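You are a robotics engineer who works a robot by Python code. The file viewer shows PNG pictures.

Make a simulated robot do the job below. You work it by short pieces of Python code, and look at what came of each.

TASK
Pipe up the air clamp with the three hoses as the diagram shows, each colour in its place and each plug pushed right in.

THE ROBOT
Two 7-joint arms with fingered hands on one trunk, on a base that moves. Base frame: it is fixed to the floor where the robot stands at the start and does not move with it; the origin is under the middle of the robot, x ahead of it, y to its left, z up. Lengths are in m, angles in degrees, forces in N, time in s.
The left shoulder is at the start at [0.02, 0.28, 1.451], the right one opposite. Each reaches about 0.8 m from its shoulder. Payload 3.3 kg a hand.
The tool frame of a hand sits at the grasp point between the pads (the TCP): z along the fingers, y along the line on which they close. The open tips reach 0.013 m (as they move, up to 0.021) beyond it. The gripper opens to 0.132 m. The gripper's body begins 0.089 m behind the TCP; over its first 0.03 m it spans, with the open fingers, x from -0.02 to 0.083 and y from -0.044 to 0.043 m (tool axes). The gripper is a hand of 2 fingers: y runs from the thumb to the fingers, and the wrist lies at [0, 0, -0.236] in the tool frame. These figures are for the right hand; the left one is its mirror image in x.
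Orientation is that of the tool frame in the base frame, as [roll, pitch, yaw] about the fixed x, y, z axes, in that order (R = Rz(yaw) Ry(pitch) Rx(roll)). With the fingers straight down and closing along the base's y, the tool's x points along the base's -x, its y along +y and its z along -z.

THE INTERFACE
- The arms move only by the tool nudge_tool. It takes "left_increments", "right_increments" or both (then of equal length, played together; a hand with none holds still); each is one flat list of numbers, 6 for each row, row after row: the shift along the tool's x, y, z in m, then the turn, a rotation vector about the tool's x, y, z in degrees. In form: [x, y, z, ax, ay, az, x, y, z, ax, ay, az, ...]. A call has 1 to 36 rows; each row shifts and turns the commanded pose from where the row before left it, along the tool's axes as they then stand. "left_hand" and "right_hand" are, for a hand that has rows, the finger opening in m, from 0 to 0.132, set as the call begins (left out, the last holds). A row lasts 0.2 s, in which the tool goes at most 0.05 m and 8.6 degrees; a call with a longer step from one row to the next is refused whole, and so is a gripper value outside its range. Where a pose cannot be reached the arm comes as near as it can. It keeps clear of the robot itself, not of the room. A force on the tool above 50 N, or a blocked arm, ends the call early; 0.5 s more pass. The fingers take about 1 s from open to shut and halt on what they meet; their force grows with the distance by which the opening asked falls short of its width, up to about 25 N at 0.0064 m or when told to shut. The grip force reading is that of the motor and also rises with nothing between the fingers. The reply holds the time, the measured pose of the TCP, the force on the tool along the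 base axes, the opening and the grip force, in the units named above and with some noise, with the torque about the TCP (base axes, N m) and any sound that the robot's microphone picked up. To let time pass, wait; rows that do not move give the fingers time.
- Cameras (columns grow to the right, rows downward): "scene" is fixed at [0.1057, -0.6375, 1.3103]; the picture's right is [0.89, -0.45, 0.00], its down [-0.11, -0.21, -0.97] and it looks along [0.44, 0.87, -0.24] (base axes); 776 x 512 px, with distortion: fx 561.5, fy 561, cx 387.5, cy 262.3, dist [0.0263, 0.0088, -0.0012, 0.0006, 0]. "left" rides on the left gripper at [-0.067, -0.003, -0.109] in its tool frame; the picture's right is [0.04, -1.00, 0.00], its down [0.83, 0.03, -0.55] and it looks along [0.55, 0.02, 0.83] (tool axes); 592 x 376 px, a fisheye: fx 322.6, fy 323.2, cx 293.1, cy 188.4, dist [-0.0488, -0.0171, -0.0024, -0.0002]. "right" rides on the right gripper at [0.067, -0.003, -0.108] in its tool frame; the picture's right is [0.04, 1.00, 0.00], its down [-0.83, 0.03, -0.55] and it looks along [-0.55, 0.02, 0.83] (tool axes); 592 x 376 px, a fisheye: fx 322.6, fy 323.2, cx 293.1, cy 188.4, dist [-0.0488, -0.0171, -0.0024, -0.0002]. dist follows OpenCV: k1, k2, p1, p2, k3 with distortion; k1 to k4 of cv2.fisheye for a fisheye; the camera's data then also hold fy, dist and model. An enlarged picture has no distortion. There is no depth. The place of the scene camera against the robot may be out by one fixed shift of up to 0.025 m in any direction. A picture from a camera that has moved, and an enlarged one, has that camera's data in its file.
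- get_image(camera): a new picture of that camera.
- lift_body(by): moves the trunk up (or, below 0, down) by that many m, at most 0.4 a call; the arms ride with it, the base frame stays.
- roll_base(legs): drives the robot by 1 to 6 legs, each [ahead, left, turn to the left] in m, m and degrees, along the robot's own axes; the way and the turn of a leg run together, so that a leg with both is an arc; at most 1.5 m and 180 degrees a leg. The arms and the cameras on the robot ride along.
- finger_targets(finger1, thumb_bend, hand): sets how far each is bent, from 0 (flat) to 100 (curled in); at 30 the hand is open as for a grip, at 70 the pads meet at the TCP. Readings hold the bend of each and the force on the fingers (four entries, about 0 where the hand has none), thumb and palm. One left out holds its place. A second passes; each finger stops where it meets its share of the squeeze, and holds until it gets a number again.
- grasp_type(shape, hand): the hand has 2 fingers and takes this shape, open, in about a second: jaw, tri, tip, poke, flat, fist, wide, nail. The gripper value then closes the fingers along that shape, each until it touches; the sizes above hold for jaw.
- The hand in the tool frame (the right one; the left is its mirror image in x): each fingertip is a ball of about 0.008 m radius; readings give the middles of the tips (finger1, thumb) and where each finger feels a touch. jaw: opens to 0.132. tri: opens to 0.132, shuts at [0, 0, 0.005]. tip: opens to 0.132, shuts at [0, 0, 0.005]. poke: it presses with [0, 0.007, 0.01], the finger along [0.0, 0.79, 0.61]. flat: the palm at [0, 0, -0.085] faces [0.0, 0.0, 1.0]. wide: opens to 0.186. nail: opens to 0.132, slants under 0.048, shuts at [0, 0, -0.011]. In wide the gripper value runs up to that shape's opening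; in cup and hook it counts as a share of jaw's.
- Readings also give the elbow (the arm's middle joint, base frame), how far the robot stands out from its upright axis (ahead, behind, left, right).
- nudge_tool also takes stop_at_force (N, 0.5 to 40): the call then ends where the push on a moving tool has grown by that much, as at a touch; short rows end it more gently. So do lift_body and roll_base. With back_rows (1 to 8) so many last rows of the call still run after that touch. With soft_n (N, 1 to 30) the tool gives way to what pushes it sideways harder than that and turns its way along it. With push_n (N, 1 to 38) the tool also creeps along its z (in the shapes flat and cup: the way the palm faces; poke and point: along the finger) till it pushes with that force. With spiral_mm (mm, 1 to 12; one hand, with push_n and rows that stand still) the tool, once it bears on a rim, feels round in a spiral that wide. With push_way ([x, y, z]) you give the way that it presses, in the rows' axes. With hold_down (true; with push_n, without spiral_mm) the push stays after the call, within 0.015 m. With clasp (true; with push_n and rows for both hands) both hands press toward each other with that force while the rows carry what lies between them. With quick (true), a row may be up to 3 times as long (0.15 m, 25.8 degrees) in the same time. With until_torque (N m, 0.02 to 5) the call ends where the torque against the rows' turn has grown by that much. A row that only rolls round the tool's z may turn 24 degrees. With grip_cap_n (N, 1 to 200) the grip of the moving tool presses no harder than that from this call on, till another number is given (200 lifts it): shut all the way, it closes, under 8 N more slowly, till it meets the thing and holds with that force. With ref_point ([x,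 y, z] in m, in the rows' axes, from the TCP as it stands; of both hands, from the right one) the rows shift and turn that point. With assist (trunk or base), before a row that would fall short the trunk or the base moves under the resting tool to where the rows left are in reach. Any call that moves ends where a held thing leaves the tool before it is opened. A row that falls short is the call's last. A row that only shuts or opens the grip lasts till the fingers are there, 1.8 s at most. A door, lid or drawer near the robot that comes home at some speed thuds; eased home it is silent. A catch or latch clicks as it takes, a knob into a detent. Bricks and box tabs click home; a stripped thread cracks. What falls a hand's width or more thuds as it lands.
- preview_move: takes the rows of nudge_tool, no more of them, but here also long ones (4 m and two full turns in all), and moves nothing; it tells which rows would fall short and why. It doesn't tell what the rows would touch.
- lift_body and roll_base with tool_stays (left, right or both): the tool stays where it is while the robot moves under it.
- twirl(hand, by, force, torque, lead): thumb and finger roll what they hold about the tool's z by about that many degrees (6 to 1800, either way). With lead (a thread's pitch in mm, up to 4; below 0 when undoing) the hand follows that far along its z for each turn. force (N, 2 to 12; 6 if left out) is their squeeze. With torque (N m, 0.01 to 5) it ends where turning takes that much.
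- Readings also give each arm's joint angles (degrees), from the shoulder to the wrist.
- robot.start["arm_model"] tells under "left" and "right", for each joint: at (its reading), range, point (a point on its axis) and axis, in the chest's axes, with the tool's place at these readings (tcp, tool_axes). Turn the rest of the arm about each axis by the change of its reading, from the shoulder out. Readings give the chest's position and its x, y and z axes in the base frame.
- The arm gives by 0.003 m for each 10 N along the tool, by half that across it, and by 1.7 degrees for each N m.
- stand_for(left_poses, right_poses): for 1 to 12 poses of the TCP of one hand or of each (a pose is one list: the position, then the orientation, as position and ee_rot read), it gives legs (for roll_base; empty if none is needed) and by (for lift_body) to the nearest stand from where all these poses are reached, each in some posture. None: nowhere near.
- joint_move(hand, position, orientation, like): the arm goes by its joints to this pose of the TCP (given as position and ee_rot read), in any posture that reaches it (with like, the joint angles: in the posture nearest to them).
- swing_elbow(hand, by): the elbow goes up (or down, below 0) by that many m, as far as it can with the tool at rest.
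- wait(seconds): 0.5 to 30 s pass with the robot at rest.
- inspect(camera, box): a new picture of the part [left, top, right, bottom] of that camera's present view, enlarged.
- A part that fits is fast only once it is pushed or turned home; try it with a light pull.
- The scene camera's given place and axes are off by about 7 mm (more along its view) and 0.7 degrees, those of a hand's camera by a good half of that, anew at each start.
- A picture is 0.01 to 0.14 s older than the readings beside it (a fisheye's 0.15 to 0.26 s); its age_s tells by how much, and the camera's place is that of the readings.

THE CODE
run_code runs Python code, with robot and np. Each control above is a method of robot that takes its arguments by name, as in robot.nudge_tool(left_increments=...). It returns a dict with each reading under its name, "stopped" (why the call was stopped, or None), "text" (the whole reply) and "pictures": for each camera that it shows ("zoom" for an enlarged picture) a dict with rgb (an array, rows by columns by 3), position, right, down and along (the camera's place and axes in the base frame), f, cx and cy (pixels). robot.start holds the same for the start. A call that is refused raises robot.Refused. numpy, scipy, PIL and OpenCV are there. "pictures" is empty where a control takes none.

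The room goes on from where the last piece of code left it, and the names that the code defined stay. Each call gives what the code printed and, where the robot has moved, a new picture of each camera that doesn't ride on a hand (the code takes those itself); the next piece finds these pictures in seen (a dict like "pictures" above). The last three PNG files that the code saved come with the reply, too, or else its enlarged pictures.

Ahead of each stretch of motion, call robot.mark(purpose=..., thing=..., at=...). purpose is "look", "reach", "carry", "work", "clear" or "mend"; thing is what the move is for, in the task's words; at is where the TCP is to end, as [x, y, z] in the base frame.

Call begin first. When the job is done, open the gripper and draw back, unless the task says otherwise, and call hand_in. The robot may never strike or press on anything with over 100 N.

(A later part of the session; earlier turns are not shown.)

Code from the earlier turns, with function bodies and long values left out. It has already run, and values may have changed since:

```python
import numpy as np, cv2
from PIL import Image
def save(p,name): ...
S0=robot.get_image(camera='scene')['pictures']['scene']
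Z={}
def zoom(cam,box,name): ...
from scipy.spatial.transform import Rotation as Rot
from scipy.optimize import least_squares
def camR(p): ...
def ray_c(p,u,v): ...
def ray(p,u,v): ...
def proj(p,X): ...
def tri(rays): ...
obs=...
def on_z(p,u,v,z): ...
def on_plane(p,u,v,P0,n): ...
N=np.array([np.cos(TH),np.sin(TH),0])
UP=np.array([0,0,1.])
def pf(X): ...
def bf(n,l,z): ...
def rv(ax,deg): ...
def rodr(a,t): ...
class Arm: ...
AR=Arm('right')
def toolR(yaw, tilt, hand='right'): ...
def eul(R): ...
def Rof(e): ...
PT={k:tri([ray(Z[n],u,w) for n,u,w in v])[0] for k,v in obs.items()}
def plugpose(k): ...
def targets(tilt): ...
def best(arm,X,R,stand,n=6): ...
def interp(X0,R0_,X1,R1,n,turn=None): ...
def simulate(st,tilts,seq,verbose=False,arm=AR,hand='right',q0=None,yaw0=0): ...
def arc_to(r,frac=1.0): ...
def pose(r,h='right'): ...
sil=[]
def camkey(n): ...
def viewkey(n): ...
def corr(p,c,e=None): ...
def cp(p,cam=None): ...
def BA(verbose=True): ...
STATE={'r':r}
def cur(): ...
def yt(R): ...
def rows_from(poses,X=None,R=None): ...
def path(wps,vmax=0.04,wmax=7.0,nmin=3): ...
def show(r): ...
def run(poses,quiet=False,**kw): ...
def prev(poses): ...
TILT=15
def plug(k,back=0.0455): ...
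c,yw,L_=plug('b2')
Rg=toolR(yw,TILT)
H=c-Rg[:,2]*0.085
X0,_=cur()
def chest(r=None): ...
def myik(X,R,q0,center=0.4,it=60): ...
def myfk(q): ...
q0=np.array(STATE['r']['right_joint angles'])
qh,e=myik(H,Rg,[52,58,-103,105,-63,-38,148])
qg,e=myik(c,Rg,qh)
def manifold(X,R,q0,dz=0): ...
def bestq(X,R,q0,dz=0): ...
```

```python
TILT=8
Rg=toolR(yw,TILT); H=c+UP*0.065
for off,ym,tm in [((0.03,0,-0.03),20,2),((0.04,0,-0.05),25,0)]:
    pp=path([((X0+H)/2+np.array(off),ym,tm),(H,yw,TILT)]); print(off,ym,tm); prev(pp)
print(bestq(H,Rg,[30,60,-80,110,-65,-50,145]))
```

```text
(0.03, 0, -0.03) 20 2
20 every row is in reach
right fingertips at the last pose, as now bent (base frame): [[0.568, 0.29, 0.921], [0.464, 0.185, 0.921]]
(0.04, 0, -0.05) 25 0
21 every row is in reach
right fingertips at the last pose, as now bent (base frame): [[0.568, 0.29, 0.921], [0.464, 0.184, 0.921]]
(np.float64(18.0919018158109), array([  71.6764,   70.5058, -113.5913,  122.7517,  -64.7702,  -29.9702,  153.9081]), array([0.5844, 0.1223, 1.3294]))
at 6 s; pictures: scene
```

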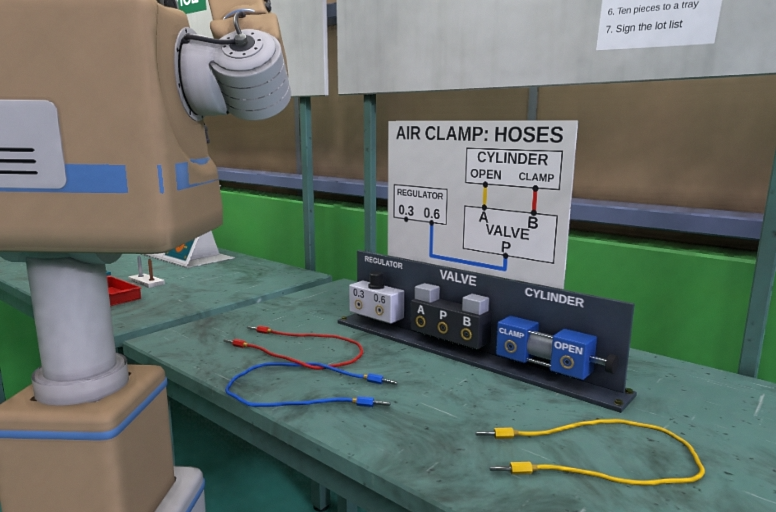

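```python
pp=path([((X0+H)/2+np.array((0.03,0,-0.03)),20,2),(H,yw,TILT)])
robot.mark(purpose='reach',thing='blue hose plug',at=[float(v) for v in c])
r=run(pp,right_hand=0.032)
def hand(name=None):
    g=robot.get_image(camera='right'); p=g['pictures']['right']
    if name: Z[name]=p; save(p,name+'.png')
    return p
def zoomat(cam,X,half,name,full=None,quiet=True):
    full=full if full is not None else (S0 if cam=='scene' else hand())
    u,v=proj(cp(full,cam),X); W,Hh=(776,512) if cam=='scene' else (592,376)
    hw,hh=(half*1.515,half) if cam=='scene' else (half,half)
    u=min(max(u,hw),W-hw); v=min(max(v,hh),Hh-hh)
    box=[int(round(u-hw)),int(round(v-hh)),int(round(u+hw)),int(round(v+hh))]
    p=robot.inspect(camera=cam,box=box)['pictures']['zoom']; Z[name]=p; save(p,name+'.png'); return p
hand('r3')
zoomat('right',c,65,'r3B')
zoomat('scene',c+UP*0.03,50,'s3B')
```

```text
t 11.5 stopped: None | X [0.5159 0.2354 0.9272] pf [0.5668 0.0171 0.9272] yaw -44.53 tilt 7.70 roll -0.20
  F(n,l,z) [ 0.8 -0.6  0. ] T [0.01, -0.04, 0.02] w 0.0311 gf 0.3 ff [0.0, 0.0, 0.0, 0.0, 0.1, 0.0] tips [[-0.0005, 0.0228, 0.005], [0.0003, -0.0236, 0.0047]]
  q [76.2, 70.8, -119.5, 123.8, -62.6, -29.8, 153.7] elbow [ 0.59  -0.108  1.34 ] chest [0.0495, 0.2878, 1.3813]
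  >> right joints allow a turn about the tool's z of: [10.0, -330.0]
at 12 s; pictures: scene, r3.png, r3B.png, s3B.png
```

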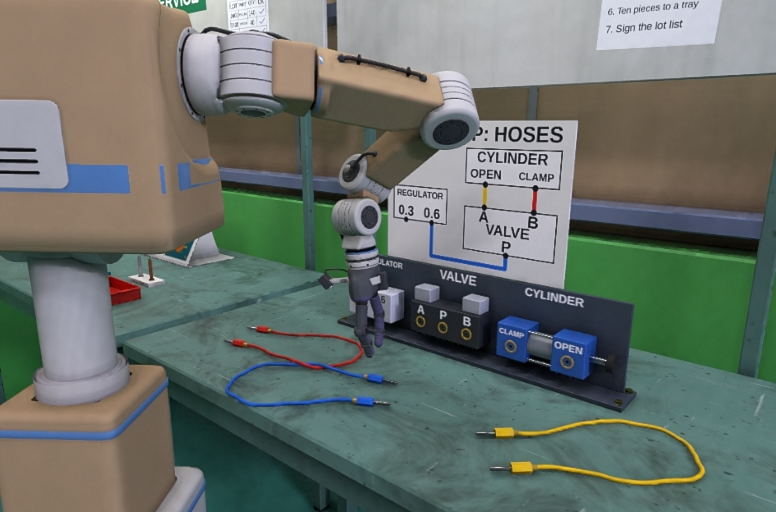

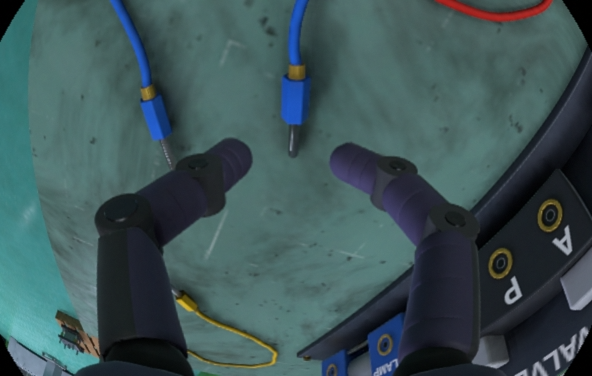

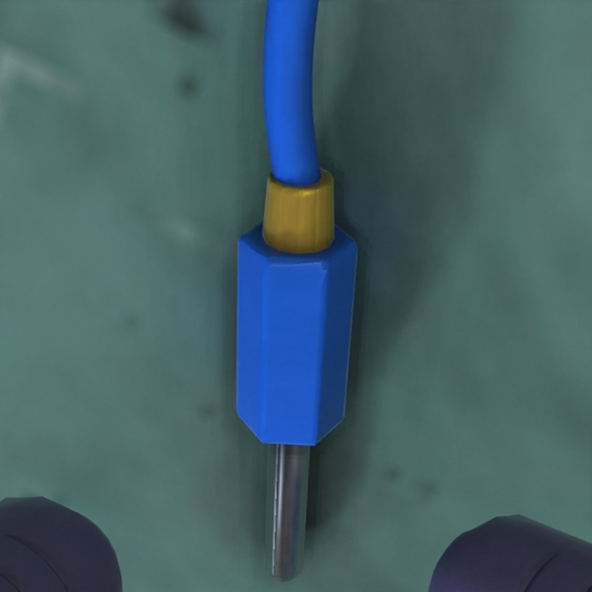

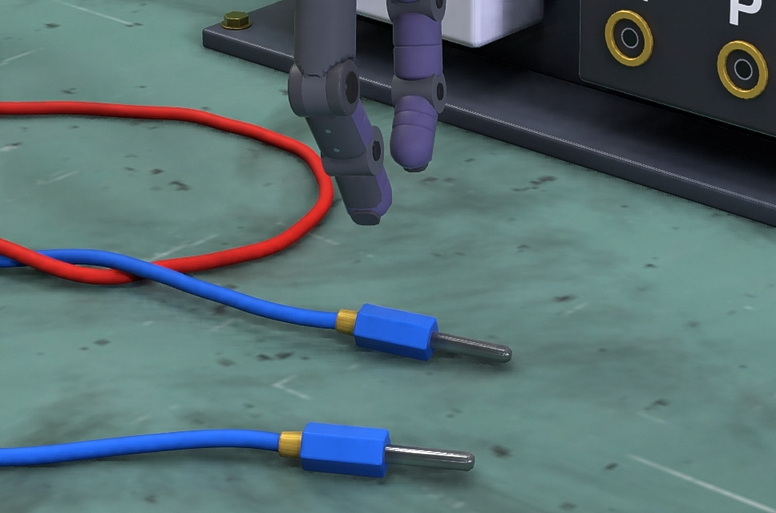

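```python
zoom('right',[470,180,590,300],'r3P')
zoom('right',[115,70,215,175],'r3B1')
zoom('right',[205,100,385,220],'r3F')
r3=STATE['r']
```

```text
r3P {'position': array([0.4567, 0.2909, 1.0266]), 'right': array([ 0.6703,  0.7419, -0.0105]), 'down': array([ 0.562 , -0.4985,  0.66  ]), 'along': array([ 0.4845, -0.4484, -0.7511]), 'f': 542.2, 'cx': -338.6, 'cy': 132.8, 'age_s': 0.18, 'rgb': (592, 592, 3)}
r3B1 {'position': array([0.4567, 0.2909, 1.0266]), 'right': array([ 0.6703,  0.7419, -0.0105]), 'down': array([ 0.562 , -0.4985,  0.66  ]), 'along': array([ 0.4845, -0.4484, -0.7511]), 'f': 1387.5, 'cx': 935.8, 'cy': 635.8, 'age_s': 0.18, 'rgb': (592, 592, 3)}
r3F {'position': array([0.4567, 0.2909, 1.0266]), 'right': array([ 0.6703,  0.7419, -0.0105]), 'down': array([ 0.562 , -0.4985,  0.66  ]), 'along': array([ 0.4845, -0.4484, -0.7511]), 'f': 997.8, 'cx': 289.1, 'cy': 390.5, 'age_s': 0.18, 'rgb': (592, 592, 3)}
at 12 s; pictures: r3P.png, r3B1.png, r3F.png
```

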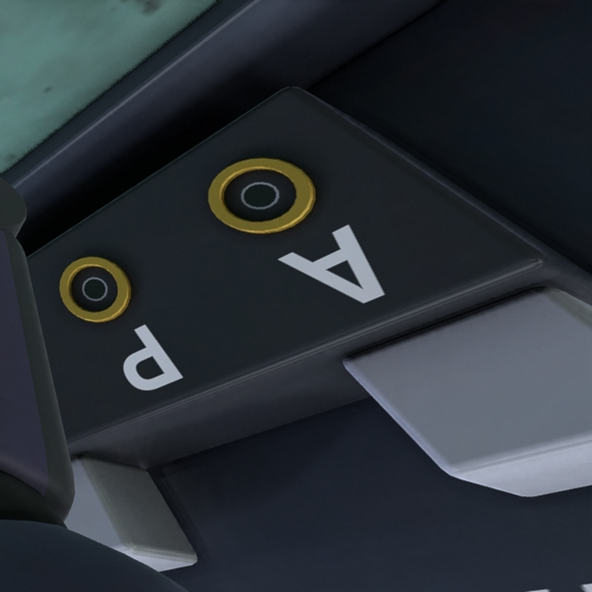

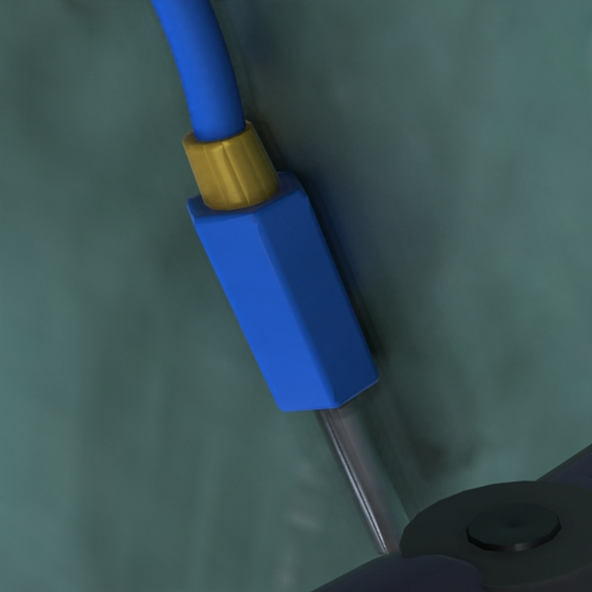

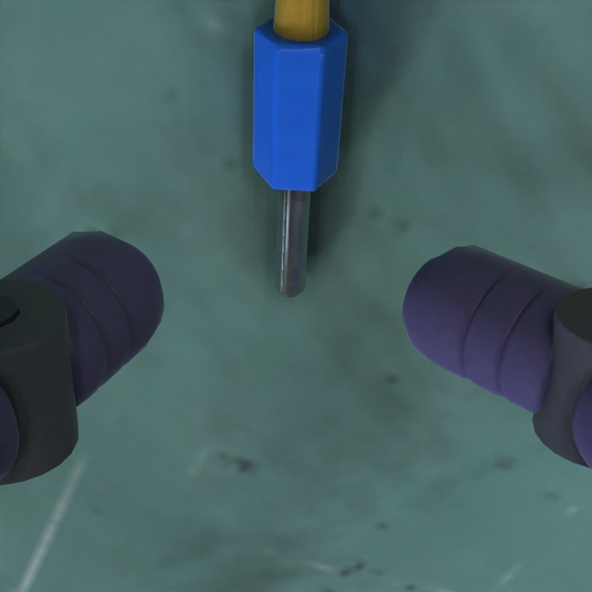

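```python
obs['A'].append(('r3P',260,196)); obs['P'].append(('r3P',95,289))
obs['b2tip']+= [('r3B',285,576),('s3B',511,355)]; obs['b2rear']+=[('r3B',300,178),('s3B',338,321)]
obs['b1rear']+=[('r3B1',217,132),('s3B',281,444)]; obs['b1tip']+=[('s3B',474,462)]
obs['A'].append(('s3B',629,38)); obs['P'].append(('s3B',742,70))
X,R=pose(r3)
sil.append(('r3F',X+R@np.array(r3['right_fingertips'][1]),[(100,231),(135,246),(156,270),(163,300),(158,325)],1))
sil.append(('r3F',X+R@np.array(r3['right_fingertips'][0]),[(470,246),(440,253),(412,280),(403,310),(412,342)],0))
BA()
PL=dict(pin=0.029,rp=0.0028,hex=0.027,rh=0.008,fer=0.0085)
def plugframe(tip,rear,roll=0):
    d=(tip-rear)/np.linalg.norm(tip-rear); y=np.cross(UP,d); y/=np.linalg.norm(y); z=np.cross(d,y)
    Rp_=np.array([d,y,z]).T@rv([1,0,0],roll); o=(tip+rear)/2+d*((PL['pin']+PL['hex']+PL['fer'])/2-PL['pin'])
    return o,Rp_
def overlay(name,o,Rp_,extra=(),out=None):
    p=cp(Z[name]); im=np.ascontiguousarray(p['rgb']).astype(np.uint8).copy()
    def L(a,b,col=(255,255,255)):
        A_=proj(p,o+Rp_@np.array(a))*8;B_=proj(p,o+Rp_@np.array(b))*8; cv2.line(im,tuple(int(v) for v in A_),tuple(int(v) for v in B_),col,1,cv2.LINE_AA,3)
    if o is not None:
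        V=[(PL['rh']*np.cos(a),PL['rh']*np.sin(a)) for a in np.arange(7)*np.pi/3]
        for i in range(6):
            L((0,*V[i]),(0,*V[i+1]));L((-PL['hex'],*V[i]),(-PL['hex'],*V[i+1]));L((0,*V[i]),(-PL['hex'],*V[i]))
        L((-PL['hex']-PL['fer'],0,0),(PL['pin'],0,0),(255,0,255))
    for X in extra:
        u,v=proj(p,X); cv2.drawMarker(im,(int(round(u)),int(round(v))),(0,255,0),cv2.MARKER_CROSS,14,1)
    Image.fromarray(im).save(out or ('ov_'+name+'.png'))
o,Rp_=plugframe(PT['b2tip'],PT['b2rear']); print(np.linalg.norm(PT['b2tip']-PT['b2rear']),o,Rp_[:,0])
overlay('r3B',o,Rp_); overlay('s3B',o,Rp_,[X+R@np.array(t) for t in r3['right_fingertips']])
```

```text
cost 59.9850006634817 rad [0.0082 0.0083]
scene [ -9.9509 -13.2503   5.1814] [-0.0816  0.4565 -0.1631]
right [0.2664 3.153  0.551 ] [-0.0298 -0.0687  0.542 ]
left [-0.3557 -0.5467  2.0155] [-0.1148 -0.1253  0.0165]
(np.float64(0.199), np.float64(0.523), np.float64(1.401)) [-0.04  0.24 -0.27] [-0.038 -0.055  0.011]
(np.float64(0.281), np.float64(-0.012), np.float64(1.469)) [-0.05  0.14 -0.26] [-0.027  0.043 -0.036]
(np.float64(0.293), np.float64(0.355), np.float64(1.47)) [ 0.19 -0.74  0.32] [0.087 0.018 0.011]
(np.float64(0.41), np.float64(0.325), np.float64(1.436)) [-0.01 -0.02  0.05] [-0.005 -0.005  0.001]
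(np.float64(0.457), np.float64(0.291), np.float64(1.027)) [-0.1   0.32  0.23] [-0.008 -0.012  0.028]
[('y2tip', 'sY', np.float64(0.97)), ('r2rear', 'rRB', np.float64(0.92)), ('b1tip', 'rRB', np.float64(1.8)), ('b1tip', 's3B', np.float64(0.81)), ('b1rear', 'rRB', np.float64(1.16)), ('b2tip', 'rRB', np.float64(1.91)), ('b2rear', 'rRB', np.float64(0.81)), ('known', 'sH', np.float64(0.89)), ('sil', 'r3F', np.float64(1.03)), ('sil', 'r3F', np.float64(-1.07)), ('sil', 'r3F', np.float64(-1.34))]
p03 [0.6063 0.5059 0.9143] [0.755  0.2314 0.9143]
A [0.6751 0.3397 0.915 ] [0.754  0.0515 0.915 ]
P [0.6971 0.2875 0.9151] [ 0.7541 -0.0051  0.9151]
B [0.7187 0.2353 0.9157] [ 0.7537 -0.0616  0.9157]
CL [0.7557 0.1453 0.9157] [ 0.753  -0.159   0.9157]
OP [0.7974 0.0441 0.9167] [ 0.7521 -0.2683  0.9167]
y1tip [ 0.5368 -0.0852  0.8626] [ 0.4619 -0.2866  0.8626]
y1rear [ 0.5966 -0.1113  0.8626] [ 0.5068 -0.3338  0.8626]
y2tip [ 0.5731 -0.0034  0.8625] [ 0.527  -0.2252  0.8625]
y2rear [ 0.6327 -0.03    0.8623] [ 0.5716 -0.2729  0.8623]
r1tip [0.3076 0.5609 0.8576] [0.5009 0.3979 0.8576]
r1rear [0.3457 0.5076 0.8602] [0.5154 0.334  0.8602]
r2tip [0.3725 0.6181 0.8583] [0.5829 0.4254 0.8583]
r2rear [0.415  0.5682 0.8593] [0.6028 0.363  0.8593]
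b1tip [0.4984 0.1385 0.8609] [ 0.5132 -0.0655  0.8609]
b1rear [0.4475 0.1796 0.8613] [ 0.4821 -0.0078  0.8613]
b2tip [0.5485 0.2061 0.8591] [ 0.5855 -0.0225  0.8591]
b2rear [0.5023 0.2514 0.8636] [0.5604 0.0371 0.8636]
boltR [ 0.8396 -0.0346  0.8687] [ 0.7606 -0.3572  0.8687]
boltL [0.5923 0.5627 0.8649] [0.7641 0.2892 0.8649]
p06 [0.6308 0.447  0.9141] [0.7548 0.1676 0.9141]
0.06487810490852827 [0.5277 0.2265 0.8612] [ 0.7132 -0.6975 -0.0696]
at 12 s; pictures: ov_r3B.png, ov_s3B.png
```

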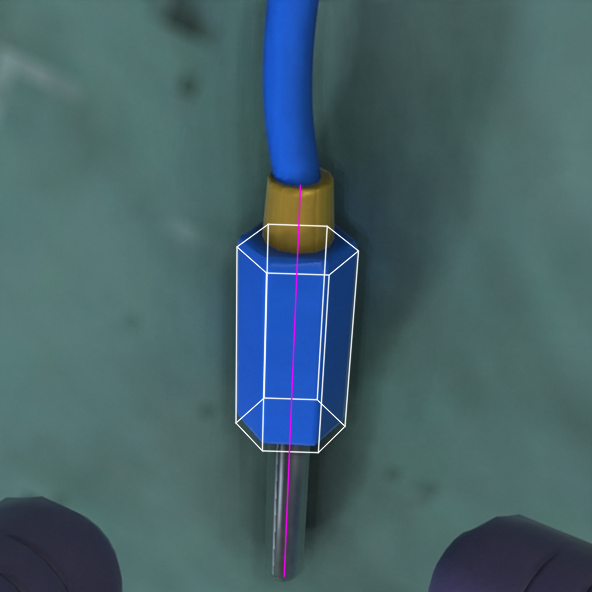

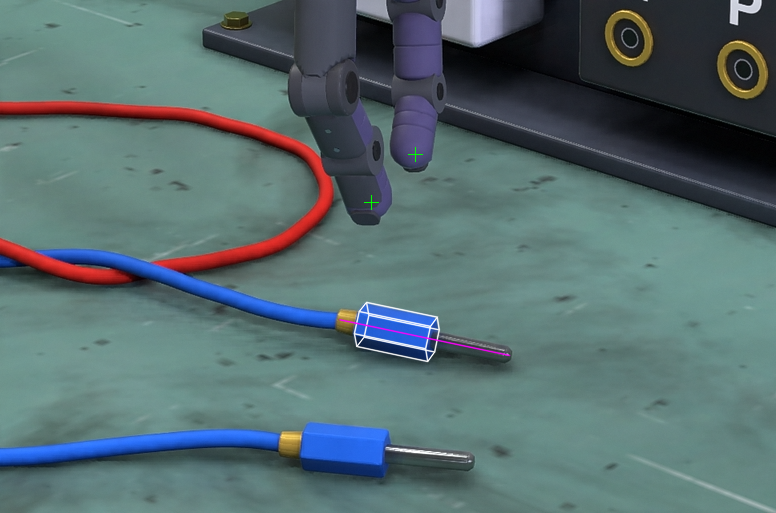

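```python
PL.update(pin=0.030,hex=0.027,fer=0.008)
o,Rp_=plugframe(PT['b2tip'],PT['b2rear']); o=o-Rp_[:,0]*0.0005
G=o-Rp_[:,0]*0.016; yw=np.degrees(np.arctan2(Rp_[1,0],Rp_[0,0])); Rg=toolR(yw,8)
Xg=G-Rg[:,2]*0.005+Rg[:,1]*0.0004; print(G,Xg,yw)
robot.mark(purpose='reach',thing='blue hose plug',at=[float(v) for v in Xg])
r=run(path([(Xg+UP*0.007,yw,8)],vmax=0.02))
X,R=cur()
r=run([(np.r_[Xg[:2],X[2]-0.0015*(i+1)],Rg) for i in range(7)],stop_at_force=2.5)
zoomat('right',G,65,'r4B'); zoomat('scene',G+UP*0.015,43,'s4B')
```

```text
[0.5154 0.2385 0.8624] [0.5152 0.2393 0.8673] -44.36263806255325
t 12.8 stopped: None | X [0.5157 0.2415 0.8748] pf [0.569  0.0228 0.8748] yaw -44.56 tilt 8.20 roll 0.30
  F(n,l,z) [-0.5 -0.3 -1. ] T [0.02, -0.02, 0.01] w 0.0311 gf 0.1 ff [0.1, 0.0, 0.0, 0.0, 0.0, 0.1] tips [[-0.0005, 0.0228, 0.005], [0.0003, -0.0236, 0.0047]]
  q [66.9, 64.5, -120.3, 113.4, -51.5, -32.3, 148.1] elbow [ 0.592 -0.088  1.313] chest [0.0496, 0.2879, 1.3813]
  >> right joints allow a turn about the tool's z of: [20.0, -320.0]
t 14.9 stopped: stopped in row 7 (right hand): the force on the tool changed by as much as was asked; the commanded pose now lies on the row's line, as far along as the tool got | X [0.5147 0.2386 0.8639] pf [0.5669 0.0205 0.8639] yaw -44.49 tilt 8.20 roll 0.10
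  F(n,l,z) [ 0.4 -0.1  1.7] T [0.0, 0.01, 0.05] w 0.0312 gf 0.0 ff [0.0, 0.0, 0.0, 0.0, 1.8, 0.0] tips [[-0.0005, 0.0228, 0.005], [0.0003, -0.0236, 0.0047]]
  q [65.3, 63.7, -120.4, 111.7, -49.5, -32.4, 146.8] elbow [ 0.593 -0.087  1.304] chest [0.0494, 0.2879, 1.3813]
  >> right_touch: [-, [0.0052, -0.0274, 0.0137]]
  >> right joints allow a turn about the tool's z of: [30.0, -320.0]
  >> stopped in row 7 (right hand): the force on the tool changed by as much as was asked; the commanded pose now lies on the row's line, as far along as the tool got
at 15 s; pictures: scene, r4B.png, s4B.png
```

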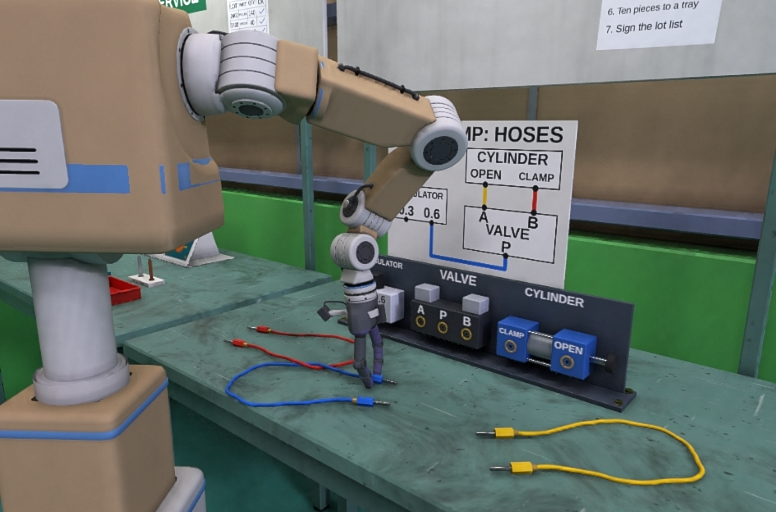

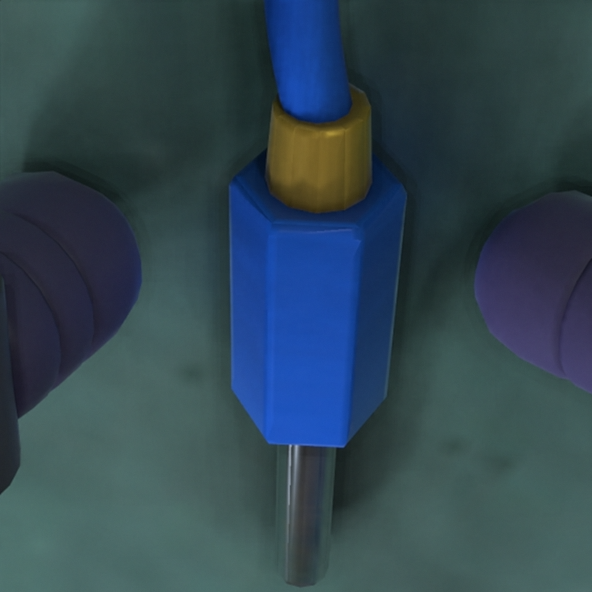

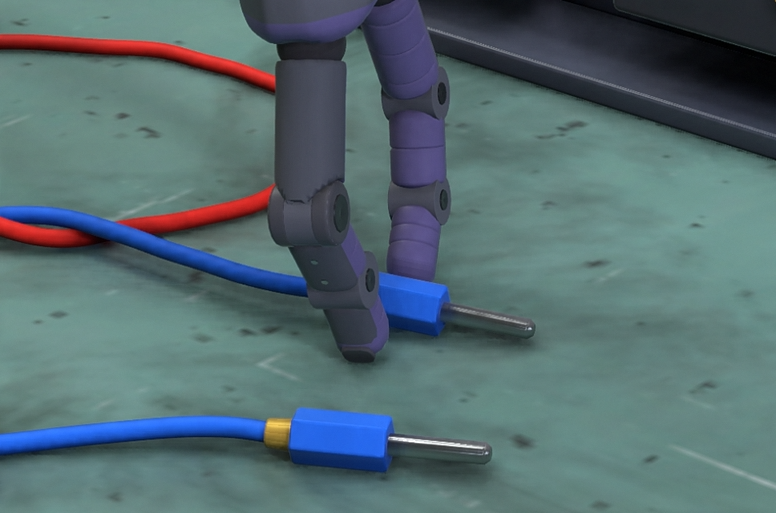

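```python
r4=STATE['r']
X,R=cur()
r=run([(X+UP*0.0004+R[:,1]*0.0005,R)]*5,right_hand=0.0)
zoomat('right',G,65,'r5B'); zoomat('scene',G+UP*0.015,43,'s5B')
```

```text
t 16.4 stopped: None | X [0.5154 0.2402 0.8652] pf [0.5682 0.0217 0.8652] yaw -44.49 tilt 8.20 roll 0.10
  F(n,l,z) [-0.  -0.6  5.9] T [0.0, 0.04, 0.02] w 0.013 gf 19.5 ff [19.0, 0.0, 0.0, 0.1, 19.2, 0.0] tips [[-0.0002, 0.008, 0.0029], [0.0011, -0.0084, 0.0019]]
  q [65.5, 63.8, -120.3, 111.6, -49.8, -32.2, 146.8] elbow [ 0.593 -0.087  1.307] chest [0.0489, 0.2888, 1.381]
  >> left_mean force: [0.04, 0.02, 0.25]
  >> right_mean force: [-0.3, -0.17, 2.72]
  >> right_touch: [[-0.0006, 0.006, 0.0071], [0.0, -0.0053, 0.005]]
  >> right joints allow a turn about the tool's z of: [30.0, -320.0]
at 16 s; pictures: scene, r5B.png, s5B.png
```

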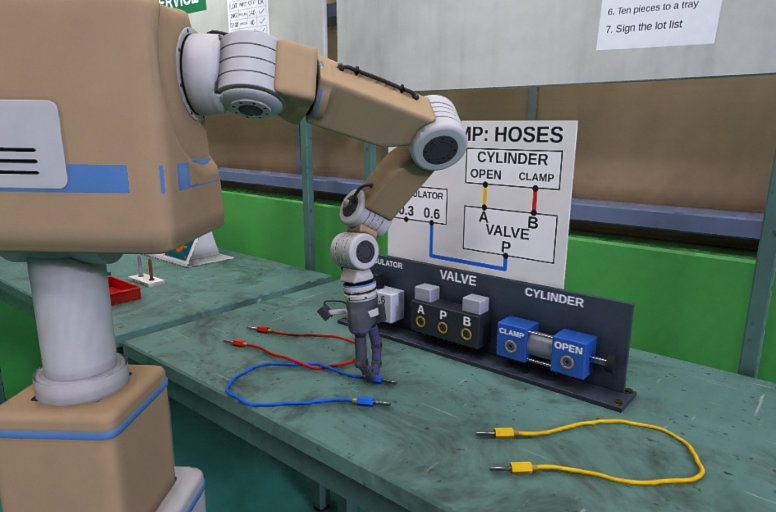

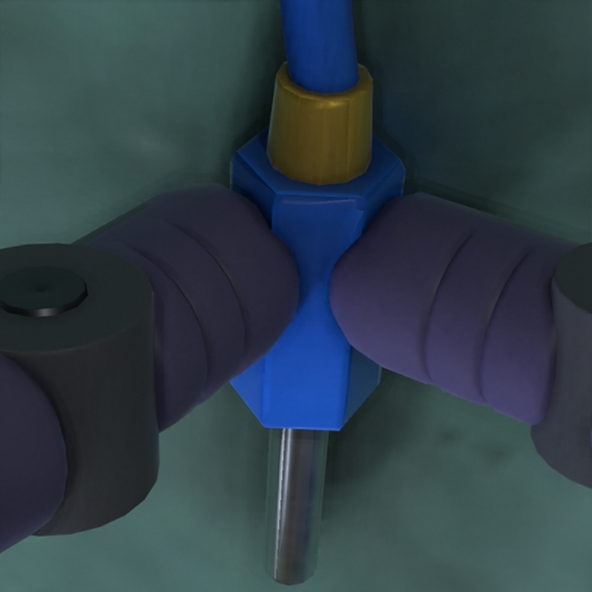

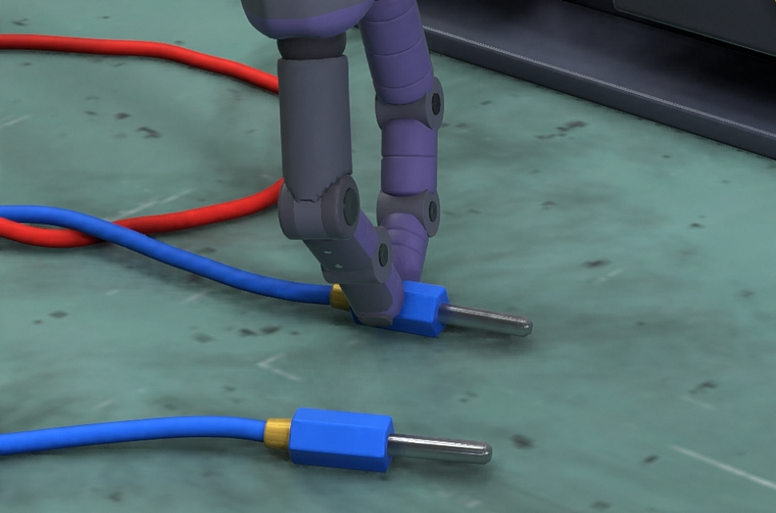

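```python
print(STATE['r']['right_bend'],r4['right_bend'],r3['right_bend'])
r5=STATE['r']
hand('r5')
zoomat('scene',G+UP*0.005,22,'s5B2')
X,R=pose(r5)
overlay('r5B',None,None,[X+R@np.array(t) for t in r5['right_fingertips']]+[X+R@np.array(t) for t in r5['right_touch']])
```

```text
[70.0, 67.0] [61.0, 61.0] [61.0, 61.0]
at 16 s; pictures: r5.png, s5B2.png, ov_r5B.png
```

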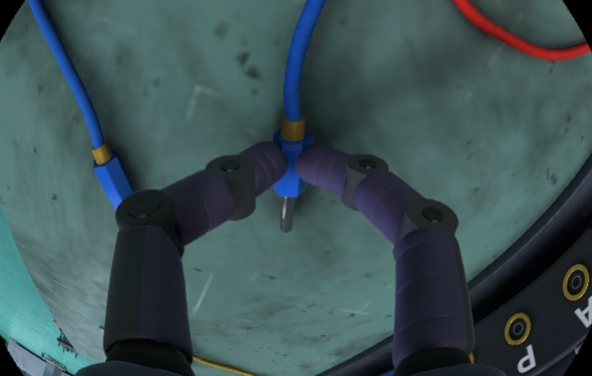

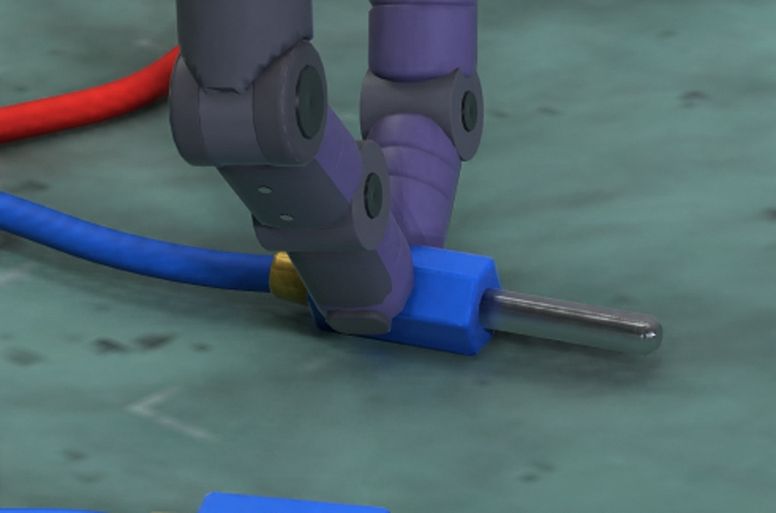

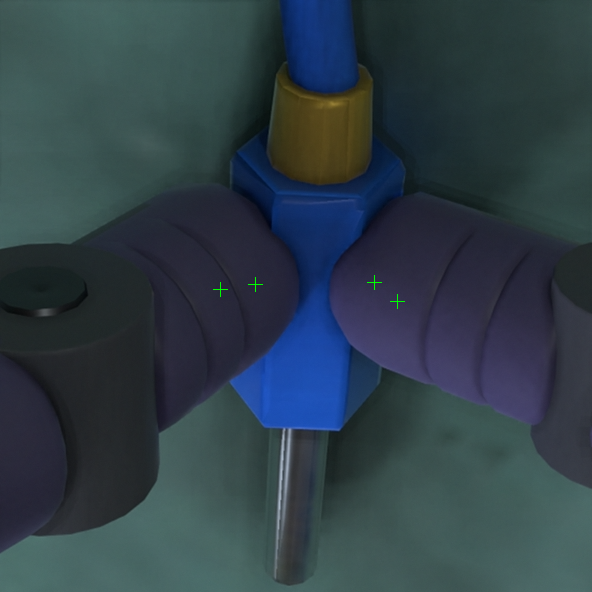

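```python
X,R=cur()
robot.mark(purpose='carry',thing='blue hose plug to regulator port 0.6',at=[float(v) for v in PT['p06']-N*0.06])
r=run([(X+UP*z,R) for z in (0.003,0.009,0.018,0.027,0.032)])
r6=r; X,R=cur()
zoomat('right',X+R[:,2]*0.005,65,'r6B'); zoomat('scene',X-UP*0.003,22,'s6B')
```

```text
t 18.0 stopped: None | X [0.5143 0.2391 0.8968] pf [0.5668 0.0211 0.8968] yaw -44.50 tilt 8.10 roll 0.00
  F(n,l,z) [-0.2  0.8 -1. ] T [0.01, 0.02, -0.01] w 0.0073 gf 25.1 ff [20.2, 0.0, 0.0, 0.1, 17.8, 0.0] tips [[-0.0002, 0.0085, 0.0037], [0.0001, -0.0077, 0.0013]]
  q [69.7, 67.3, -118.5, 118.0, -56.9, -31.9, 150.6] elbow [ 0.595 -0.098  1.325] chest [0.0505, 0.2895, 1.3815]
  >> right_touch: [[-0.0012, 0.0059, 0.0082], [0.0004, -0.0045, 0.0043]]
  >> right joints allow a turn about the tool's z of: [20.0, -320.0]
at 18 s; pictures: scene, r6B.png, s6B.png
```

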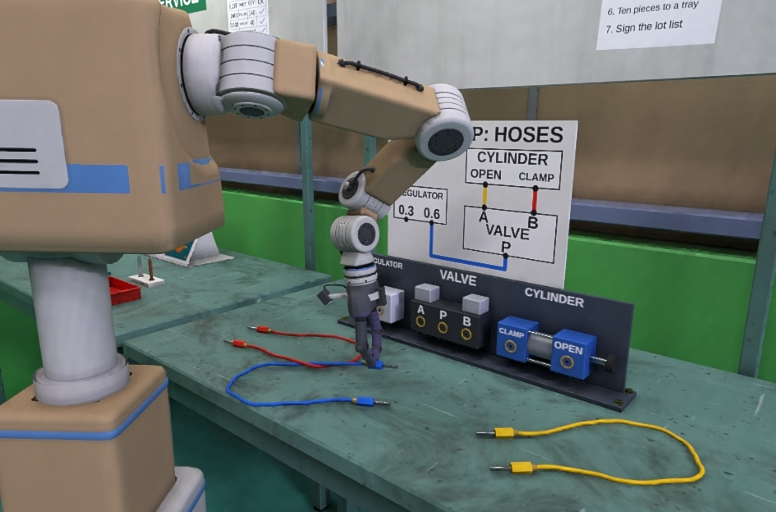

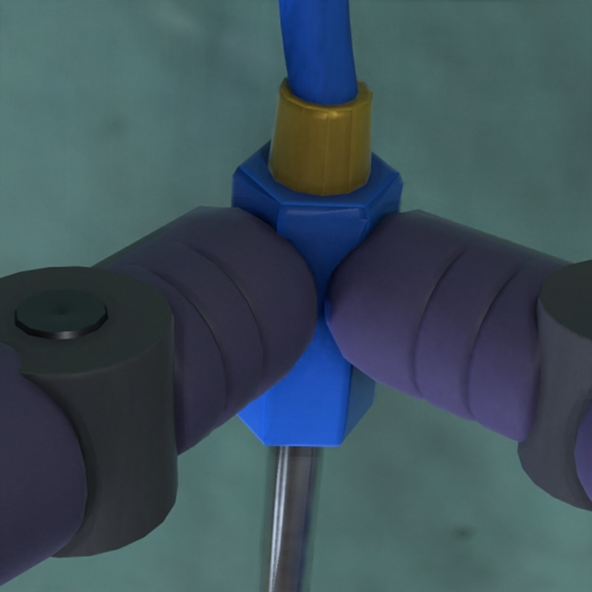

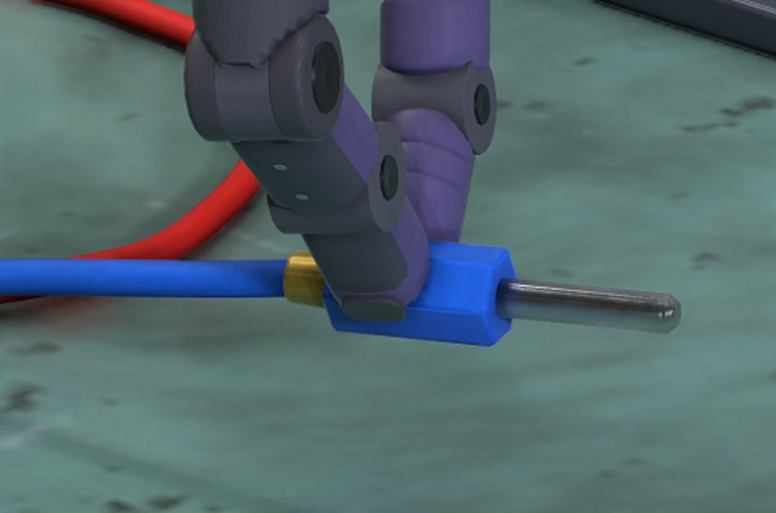

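```python
X,R=cur()
zoomat('right',X+R[:,2]*0.008-R[:,0]*0.012,75,'r6C')
print(r6['right_bend'])
g=robot.get_image(camera='right'); print({k:v for k,v in g.items() if k not in('pictures',)})
```

```text
[70.0, 68.0]
{'stopped': None, 'text': 'taken', 'taken': ''}
at 18 s; pictures: r6C.png
```

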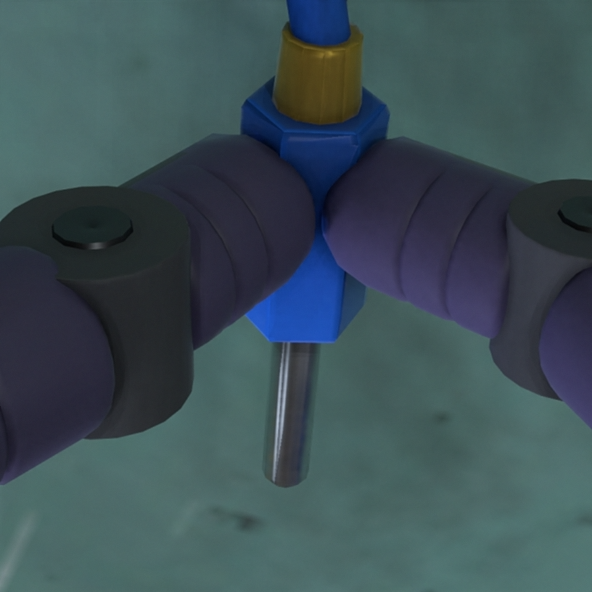

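```python
def mp(key):
    if key=='tipc': return np.array([PL['pin']-PL['rp'],0,0])
    if key=='rear': return np.array([-PL['hex']-PL['fer'],0,0])
    a=np.radians(float(key[1:])); return np.array([0 if key[0]=='F' else -PL['hex'],PL['rh']*np.cos(a),PL['rh']*np.sin(a)])
def fitplug(kp,o0,R0_,verbose=True):
    data=[]
    for n,d in kp.items():
        p=cp(Z[n])
        for k,(u,v) in d.items(): data.append((n,k,*ray(p,u,v)))
    def f(x):
        Rr=R0_@Rot.from_rotvec(x[3:]).as_matrix(); out=[]
        for n,k,oo,d in data:
            y=o0+x[:3]+Rr@mp(k)-oo; e=y-d*(y@d); out+=list(e/(0.0002 if n[0]=='r' else 0.0007))
        return np.r_[out,x[3]/0.5]
    s=least_squares(f,np.zeros(6),x_scale=0.001); x=s.x
    e=f(x)[:-1].reshape(-1,3)
    if verbose: print('res mm',[(n,k,round(float(np.linalg.norm(ee)*(0.2 if n[0]=='r' else 0.7)),2)) for (n,k,_,_),ee in zip(data,e)])
    return o0+x[:3],R0_@Rot.from_rotvec(x[3:]).as_matrix()
def plug_guess(r,tilt=8):
    X,R=pose(r); Rp_=R@np.array([[-1,0,0],[0,1,0],[0,0,-1.]])@rv([0,1,0],tilt); return X+R[:,2]*0.007+Rp_[:,0]*0.016,Rp_
def report(o,Rp_,r):
    X,R=pose(r); d=Rp_[:,0]
    print('front',o,'pf',pf(o),'tip pf',pf(o+d*PL['pin']),'yaw %.2f pitch %.2f roll %.1f'%(np.degrees(np.arctan2(d[1],d[0])),np.degrees(np.arcsin(d[2])),np.degrees(np.arcsin(Rp_[2,1]))))
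    print('in tool: front',R.T@(o-X),'dir',R.T@d,'tips in plug',[(Rp_.T@(X+R@np.array(t)-o)*1000).round(1) for t in r['right_fingertips']])
o6,R6=fitplug({'r6C':{'F60':(335,342),'F120':(271,341),'F0':(365,302),'R0':(389,110),'R180':(242,103),'R60':(358,139),'R120':(278,134),'tipc':(287,465),'rear':(321,36)},
 's6B':{'tipc':(661,312),'rear':(290,277),'F60':(503,246),'F240':(492,346)}},*plug_guess(r6))
report(o6,R6,r6); overlay('r6C',o6,R6); overlay('s6B',o6,R6,[X+R@np.array(t) for t in r6['right_fingertips']])
o4,R4=fitplug({'r4B':{'F60':(346,446),'F120':(268,443),'F0':(386,398),'F180':(232,388),'R0':(408,192),'R180':(229,180),'R60':(362,231),'R120':(269,225),'tipc':(302,560),'rear':(320,103)},
 's4B':{'tipc':(526,328),'F60':(446,286),'F240':(438,337)}},*plug_guess(r4)); report(o4,R4,r4)
```

```text
res mm [('r6C', 'F60', 0.37), ('r6C', 'F120', 0.42), ('r6C', 'F0', 0.56), ('r6C', 'R0', 0.44), ('r6C', 'R180', 0.38), ('r6C', 'R60', 0.12), ('r6C', 'R120', 0.36), ('r6C', 'tipc', 0.09), ('r6C', 'rear', 0.24), ('s6B', 'tipc', 2.48), ('s6B', 'rear', 1.59), ('s6B', 'F60', 2.0), ('s6B', 'F240', 2.48)]
front [0.5264 0.2278 0.8879] pf [0.5736 0.006  0.8879] tip pf [ 0.5841 -0.022   0.8893] yaw -46.59 pitch 2.69 roll -3.2
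in tool: front [-0.0152  0.0005  0.0111] dir [-0.9949 -0.0365  0.0942] tips in plug [array([-15.9,   7.1,   6.4]), array([-15.8,  -9.2,   7.8])]
res mm [('r4B', 'F60', 0.21), ('r4B', 'F120', 0.23), ('r4B', 'F0', 0.32), ('r4B', 'F180', 0.33), ('r4B', 'R0', 0.54), ('r4B', 'R180', 0.36), ('r4B', 'R60', 0.16), ('r4B', 'R120', 0.25), ('r4B', 'tipc', 0.14), ('r4B', 'rear', 0.17), ('s4B', 'tipc', 2.15), ('s4B', 'F60', 1.67), ('s4B', 'F240', 2.25)]
front [0.5275 0.229  0.858 ] pf [0.575  0.0067 0.858 ] tip pf [ 0.5866 -0.0209  0.8561] yaw -44.47 pitch -3.68 roll 2.8
in tool: front [-0.0149  0.0021  0.0081] dir [-0.9786  0.0001  0.2059] tips in plug [array([-14.7,  20.7,  -0.9]), array([-15.5, -25.7,   1.4])]
at 18 s; pictures: ov_r6C.png, ov_s6B.png
```

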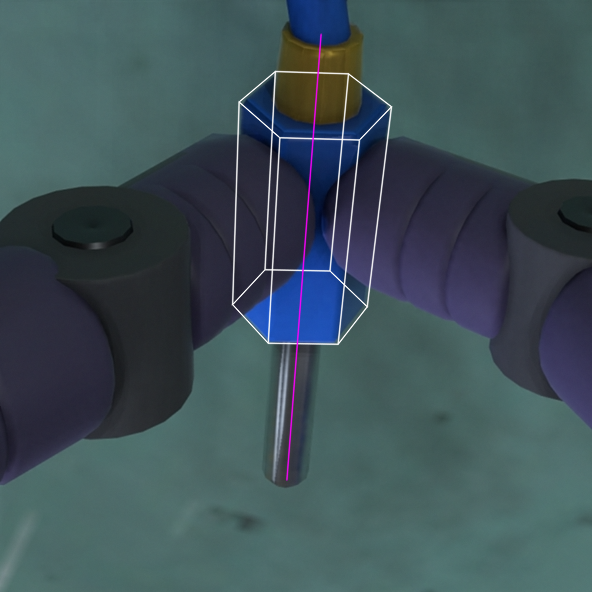

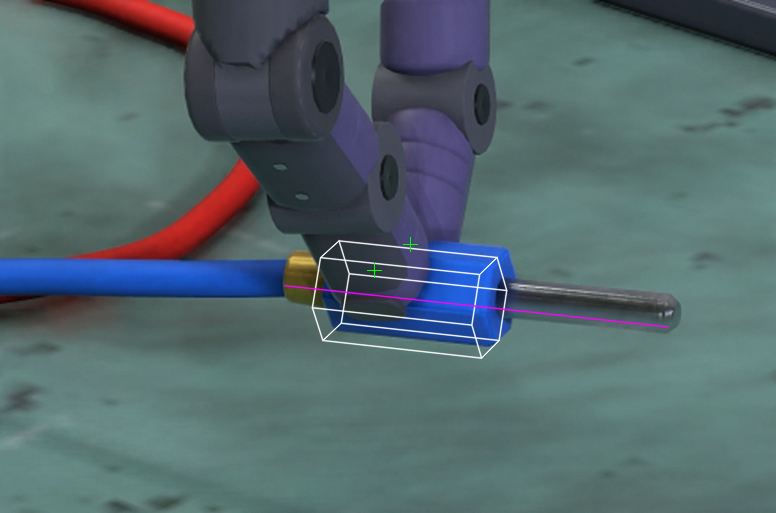

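```python
X,R=cur()
robot.mark(purpose='mend',thing='blue hose plug',at=[float(X[0]),float(X[1]),0.867])
r=run([(X-UP*z,R) for z in (0.006,0.014,0.021,0.025,0.027,0.029,0.031,0.033)],stop_at_force=2.0)
X,R=cur()
r=run([(X,R),(X,R),(X+UP*0.002,R)]+path([(X+UP*0.035,yw,0)],vmax=0.015),right_hand=0.030)
r=robot.grasp_type(shape='nail',hand='right'); STATE['r']=r; show(r); print(r['right_bend'])
r7=r
zoomat('right',G,65,'r7B'); zoomat('scene',G+UP*0.015,43,'s7B')
```

```text
t 20.2 stopped: stopped in row 7 (right hand): the force on the tool changed by as much as was asked; the commanded pose now lies on the row's line, as far along as the tool got | X [0.5146 0.2393 0.8685] pf [0.5671 0.0212 0.8685] yaw -44.50 tilt 8.10 roll 0.00
  F(n,l,z) [-0.7 -0.4  0.4] T [0.02, 0.03, -0.01] w 0.007 gf 25.2 ff [21.2, 0.0, 0.1, 0.0, 19.4, 0.1] tips [[-0.0002, 0.0085, 0.0037], [0.0002, -0.0083, 0.0024]]
  q [64.8, 64.4, -118.8, 112.5, -50.9, -32.5, 147.0] elbow [ 0.593 -0.09   1.307] chest [0.0507, 0.2897, 1.3815]
  >> right_touch: [[-0.0006, 0.007, 0.009], [0.0001, -0.0041, 0.0055]]
  >> right joints allow a turn about the tool's z of: [20.0, -320.0]
  >> stopped in row 7 (right hand): the force on the tool changed by as much as was asked; the commanded pose now lies on the row's line, as far along as the tool got
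t 22.9 stopped: None | X [0.5158 0.2406 0.9036] pf [0.5687 0.0219 0.9036] yaw -44.00 tilt -0.20 roll -0.10
  F(n,l,z) [-0.8  1.   0.3] T [-0.02, -0.01, -0.03] w 0.0305 gf 0.0 ff [0.1, 0.1, 0.1, 0.1, 0.0, 0.0] tips [[0.0001, 0.0227, 0.0056], [0.0006, -0.024, 0.004]]
  q [68.7, 76.5, -116.0, 118.0, -48.6, -24.5, 137.2] elbow [ 0.571 -0.139  1.334] chest [0.0506, 0.2892, 1.3815]
  >> right joints allow a turn about the tool's z of: [30.0, -310.0]
t 23.8 stopped: None | X [0.516  0.2403 0.9033] pf [0.5688 0.0216 0.9033] yaw -44.20 tilt -0.00 roll -0.30
  F(n,l,z) [-0.8 -0.7 -0.6] T [0.01, 0.03, -0.01] w 0.1315 gf 0.1 ff [0.0, 0.1, 0.0, 0.0, 0.1, 0.0] tips [[-0.0002, 0.0732, 0.0058], [-0.0002, -0.072, 0.0048]]
  q [68.6, 76.5, -116.0, 118.0, -48.5, -24.5, 137.2] elbow [ 0.571 -0.139  1.334] chest [0.0506, 0.2893, 1.3815]
[31.0, 32.0]
at 24 s; pictures: scene, r7B.png, s7B.png
```

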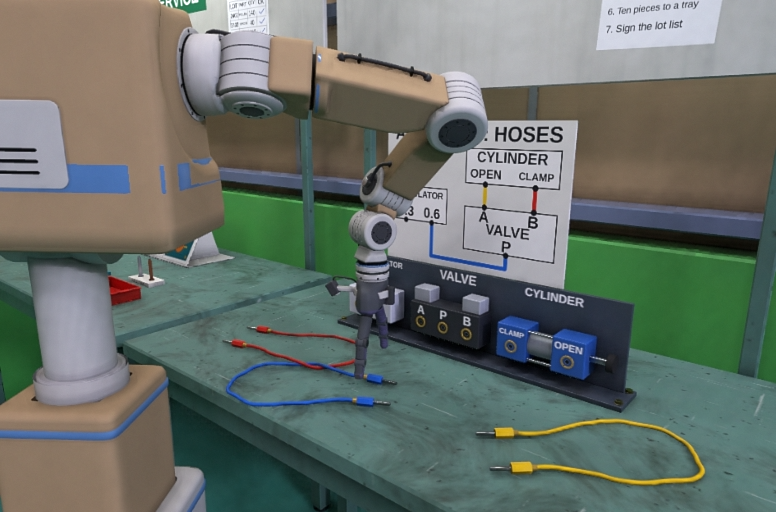

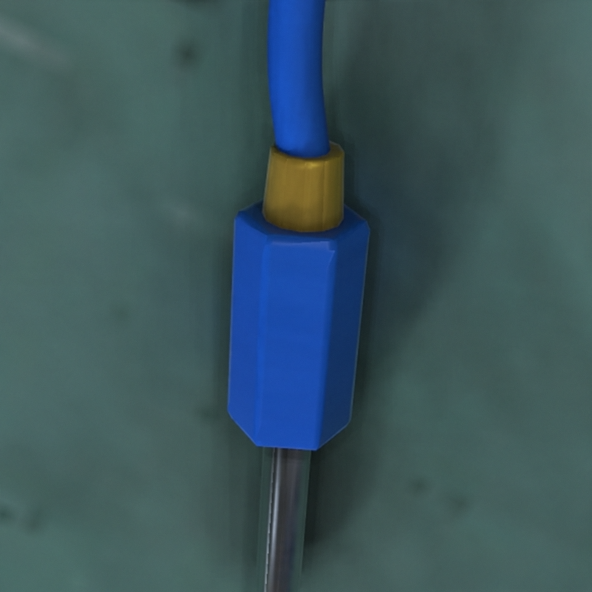

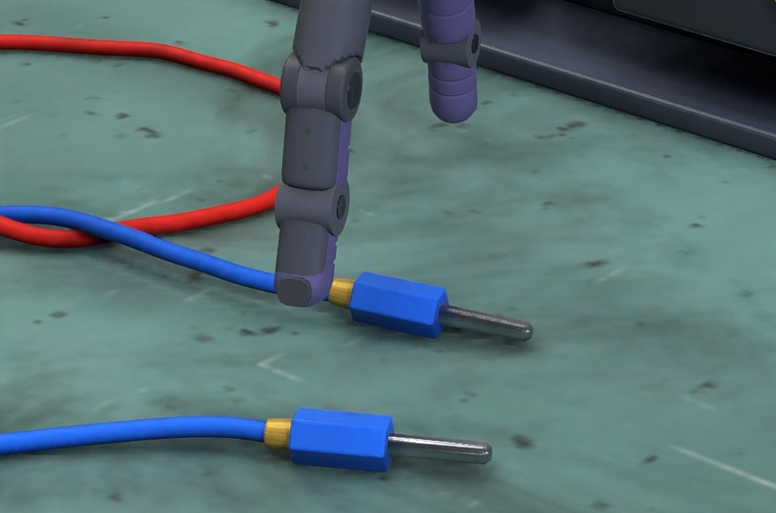

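```python
o7,R7=fitplug({'r7B':{'F60':(318,451),'F120':(256,446),'F0':(352,421),'F180':(227,411),'R0':(370,225),'R180':(235,215),'R60':(335,241),'R120':(267,235),'rear':(307,150)},
 's7B':{'tipc':(523,331),'rear':(331,291),'F60':(444,289),'F240':(437,339)}},o4,R4); report(o7,R7,r7)
G=o7-R7[:,0]*0.0165; yw=np.degrees(np.arctan2(R7[1,0],R7[0,0]))
Rg=toolR(yw,0)
robot.mark(purpose='reach',thing='blue hose plug',at=[float(G[0]),float(G[1]),0.856])
r=run(path([(np.r_[G[:2],0.873],yw,0)],vmax=0.008,nmin=6),right_hand=0.026)
print(r['right_bend'])
zoomat('right',G,75,'r8B'); zoomat('scene',G+UP*0.015,30,'s8B')
```

```text
res mm [('r7B', 'F60', 0.23), ('r7B', 'F120', 0.2), ('r7B', 'F0', 0.32), ('r7B', 'F180', 0.38), ('r7B', 'R0', 0.43), ('r7B', 'R180', 0.44), ('r7B', 'R60', 0.32), ('r7B', 'R120', 0.44), ('r7B', 'rear', 0.17), ('s7B', 'tipc', 0.69), ('s7B', 'rear', 0.85), ('s7B', 'F60', 0.25), ('s7B', 'F240', 1.46)]
front [0.5265 0.2272 0.8594] pf [0.5735 0.0054 0.8594] tip pf [ 0.5843 -0.0225  0.8578] yaw -45.94 pitch -3.05 roll 1.8
in tool: front [-0.0167 -0.0018  0.0439] dir [-0.9981 -0.03    0.0533] tips in plug [array([-20.7,  75.8,  34.2]), array([-16.4, -69.2,  40.8])]
t 25.7 stopped: None | X [0.5146 0.2377 0.8737] pf [0.5665 0.0197 0.8737] yaw -45.60 tilt -0.20 roll -0.10
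  F(n,l,z) [-0.2  0.2  0.4] T [0.01, -0.02, 0.0] w 0.0409 gf 0.0 ff [0.0, 0.0, 0.0, 0.1, 0.1, 0.0] tips [[0.0002, 0.0217, -0.0113], [0.0, -0.028, -0.0108]]
  q [63.3, 73.2, -117.1, 112.5, -41.1, -24.9, 135.2] elbow [ 0.575 -0.126  1.322] chest [0.0506, 0.2893, 1.3815]
  >> right joints allow a turn about the tool's z of: [30.0, -310.0]
[67.0, 40.0]
at 26 s; pictures: scene, r8B.png, s8B.png
```

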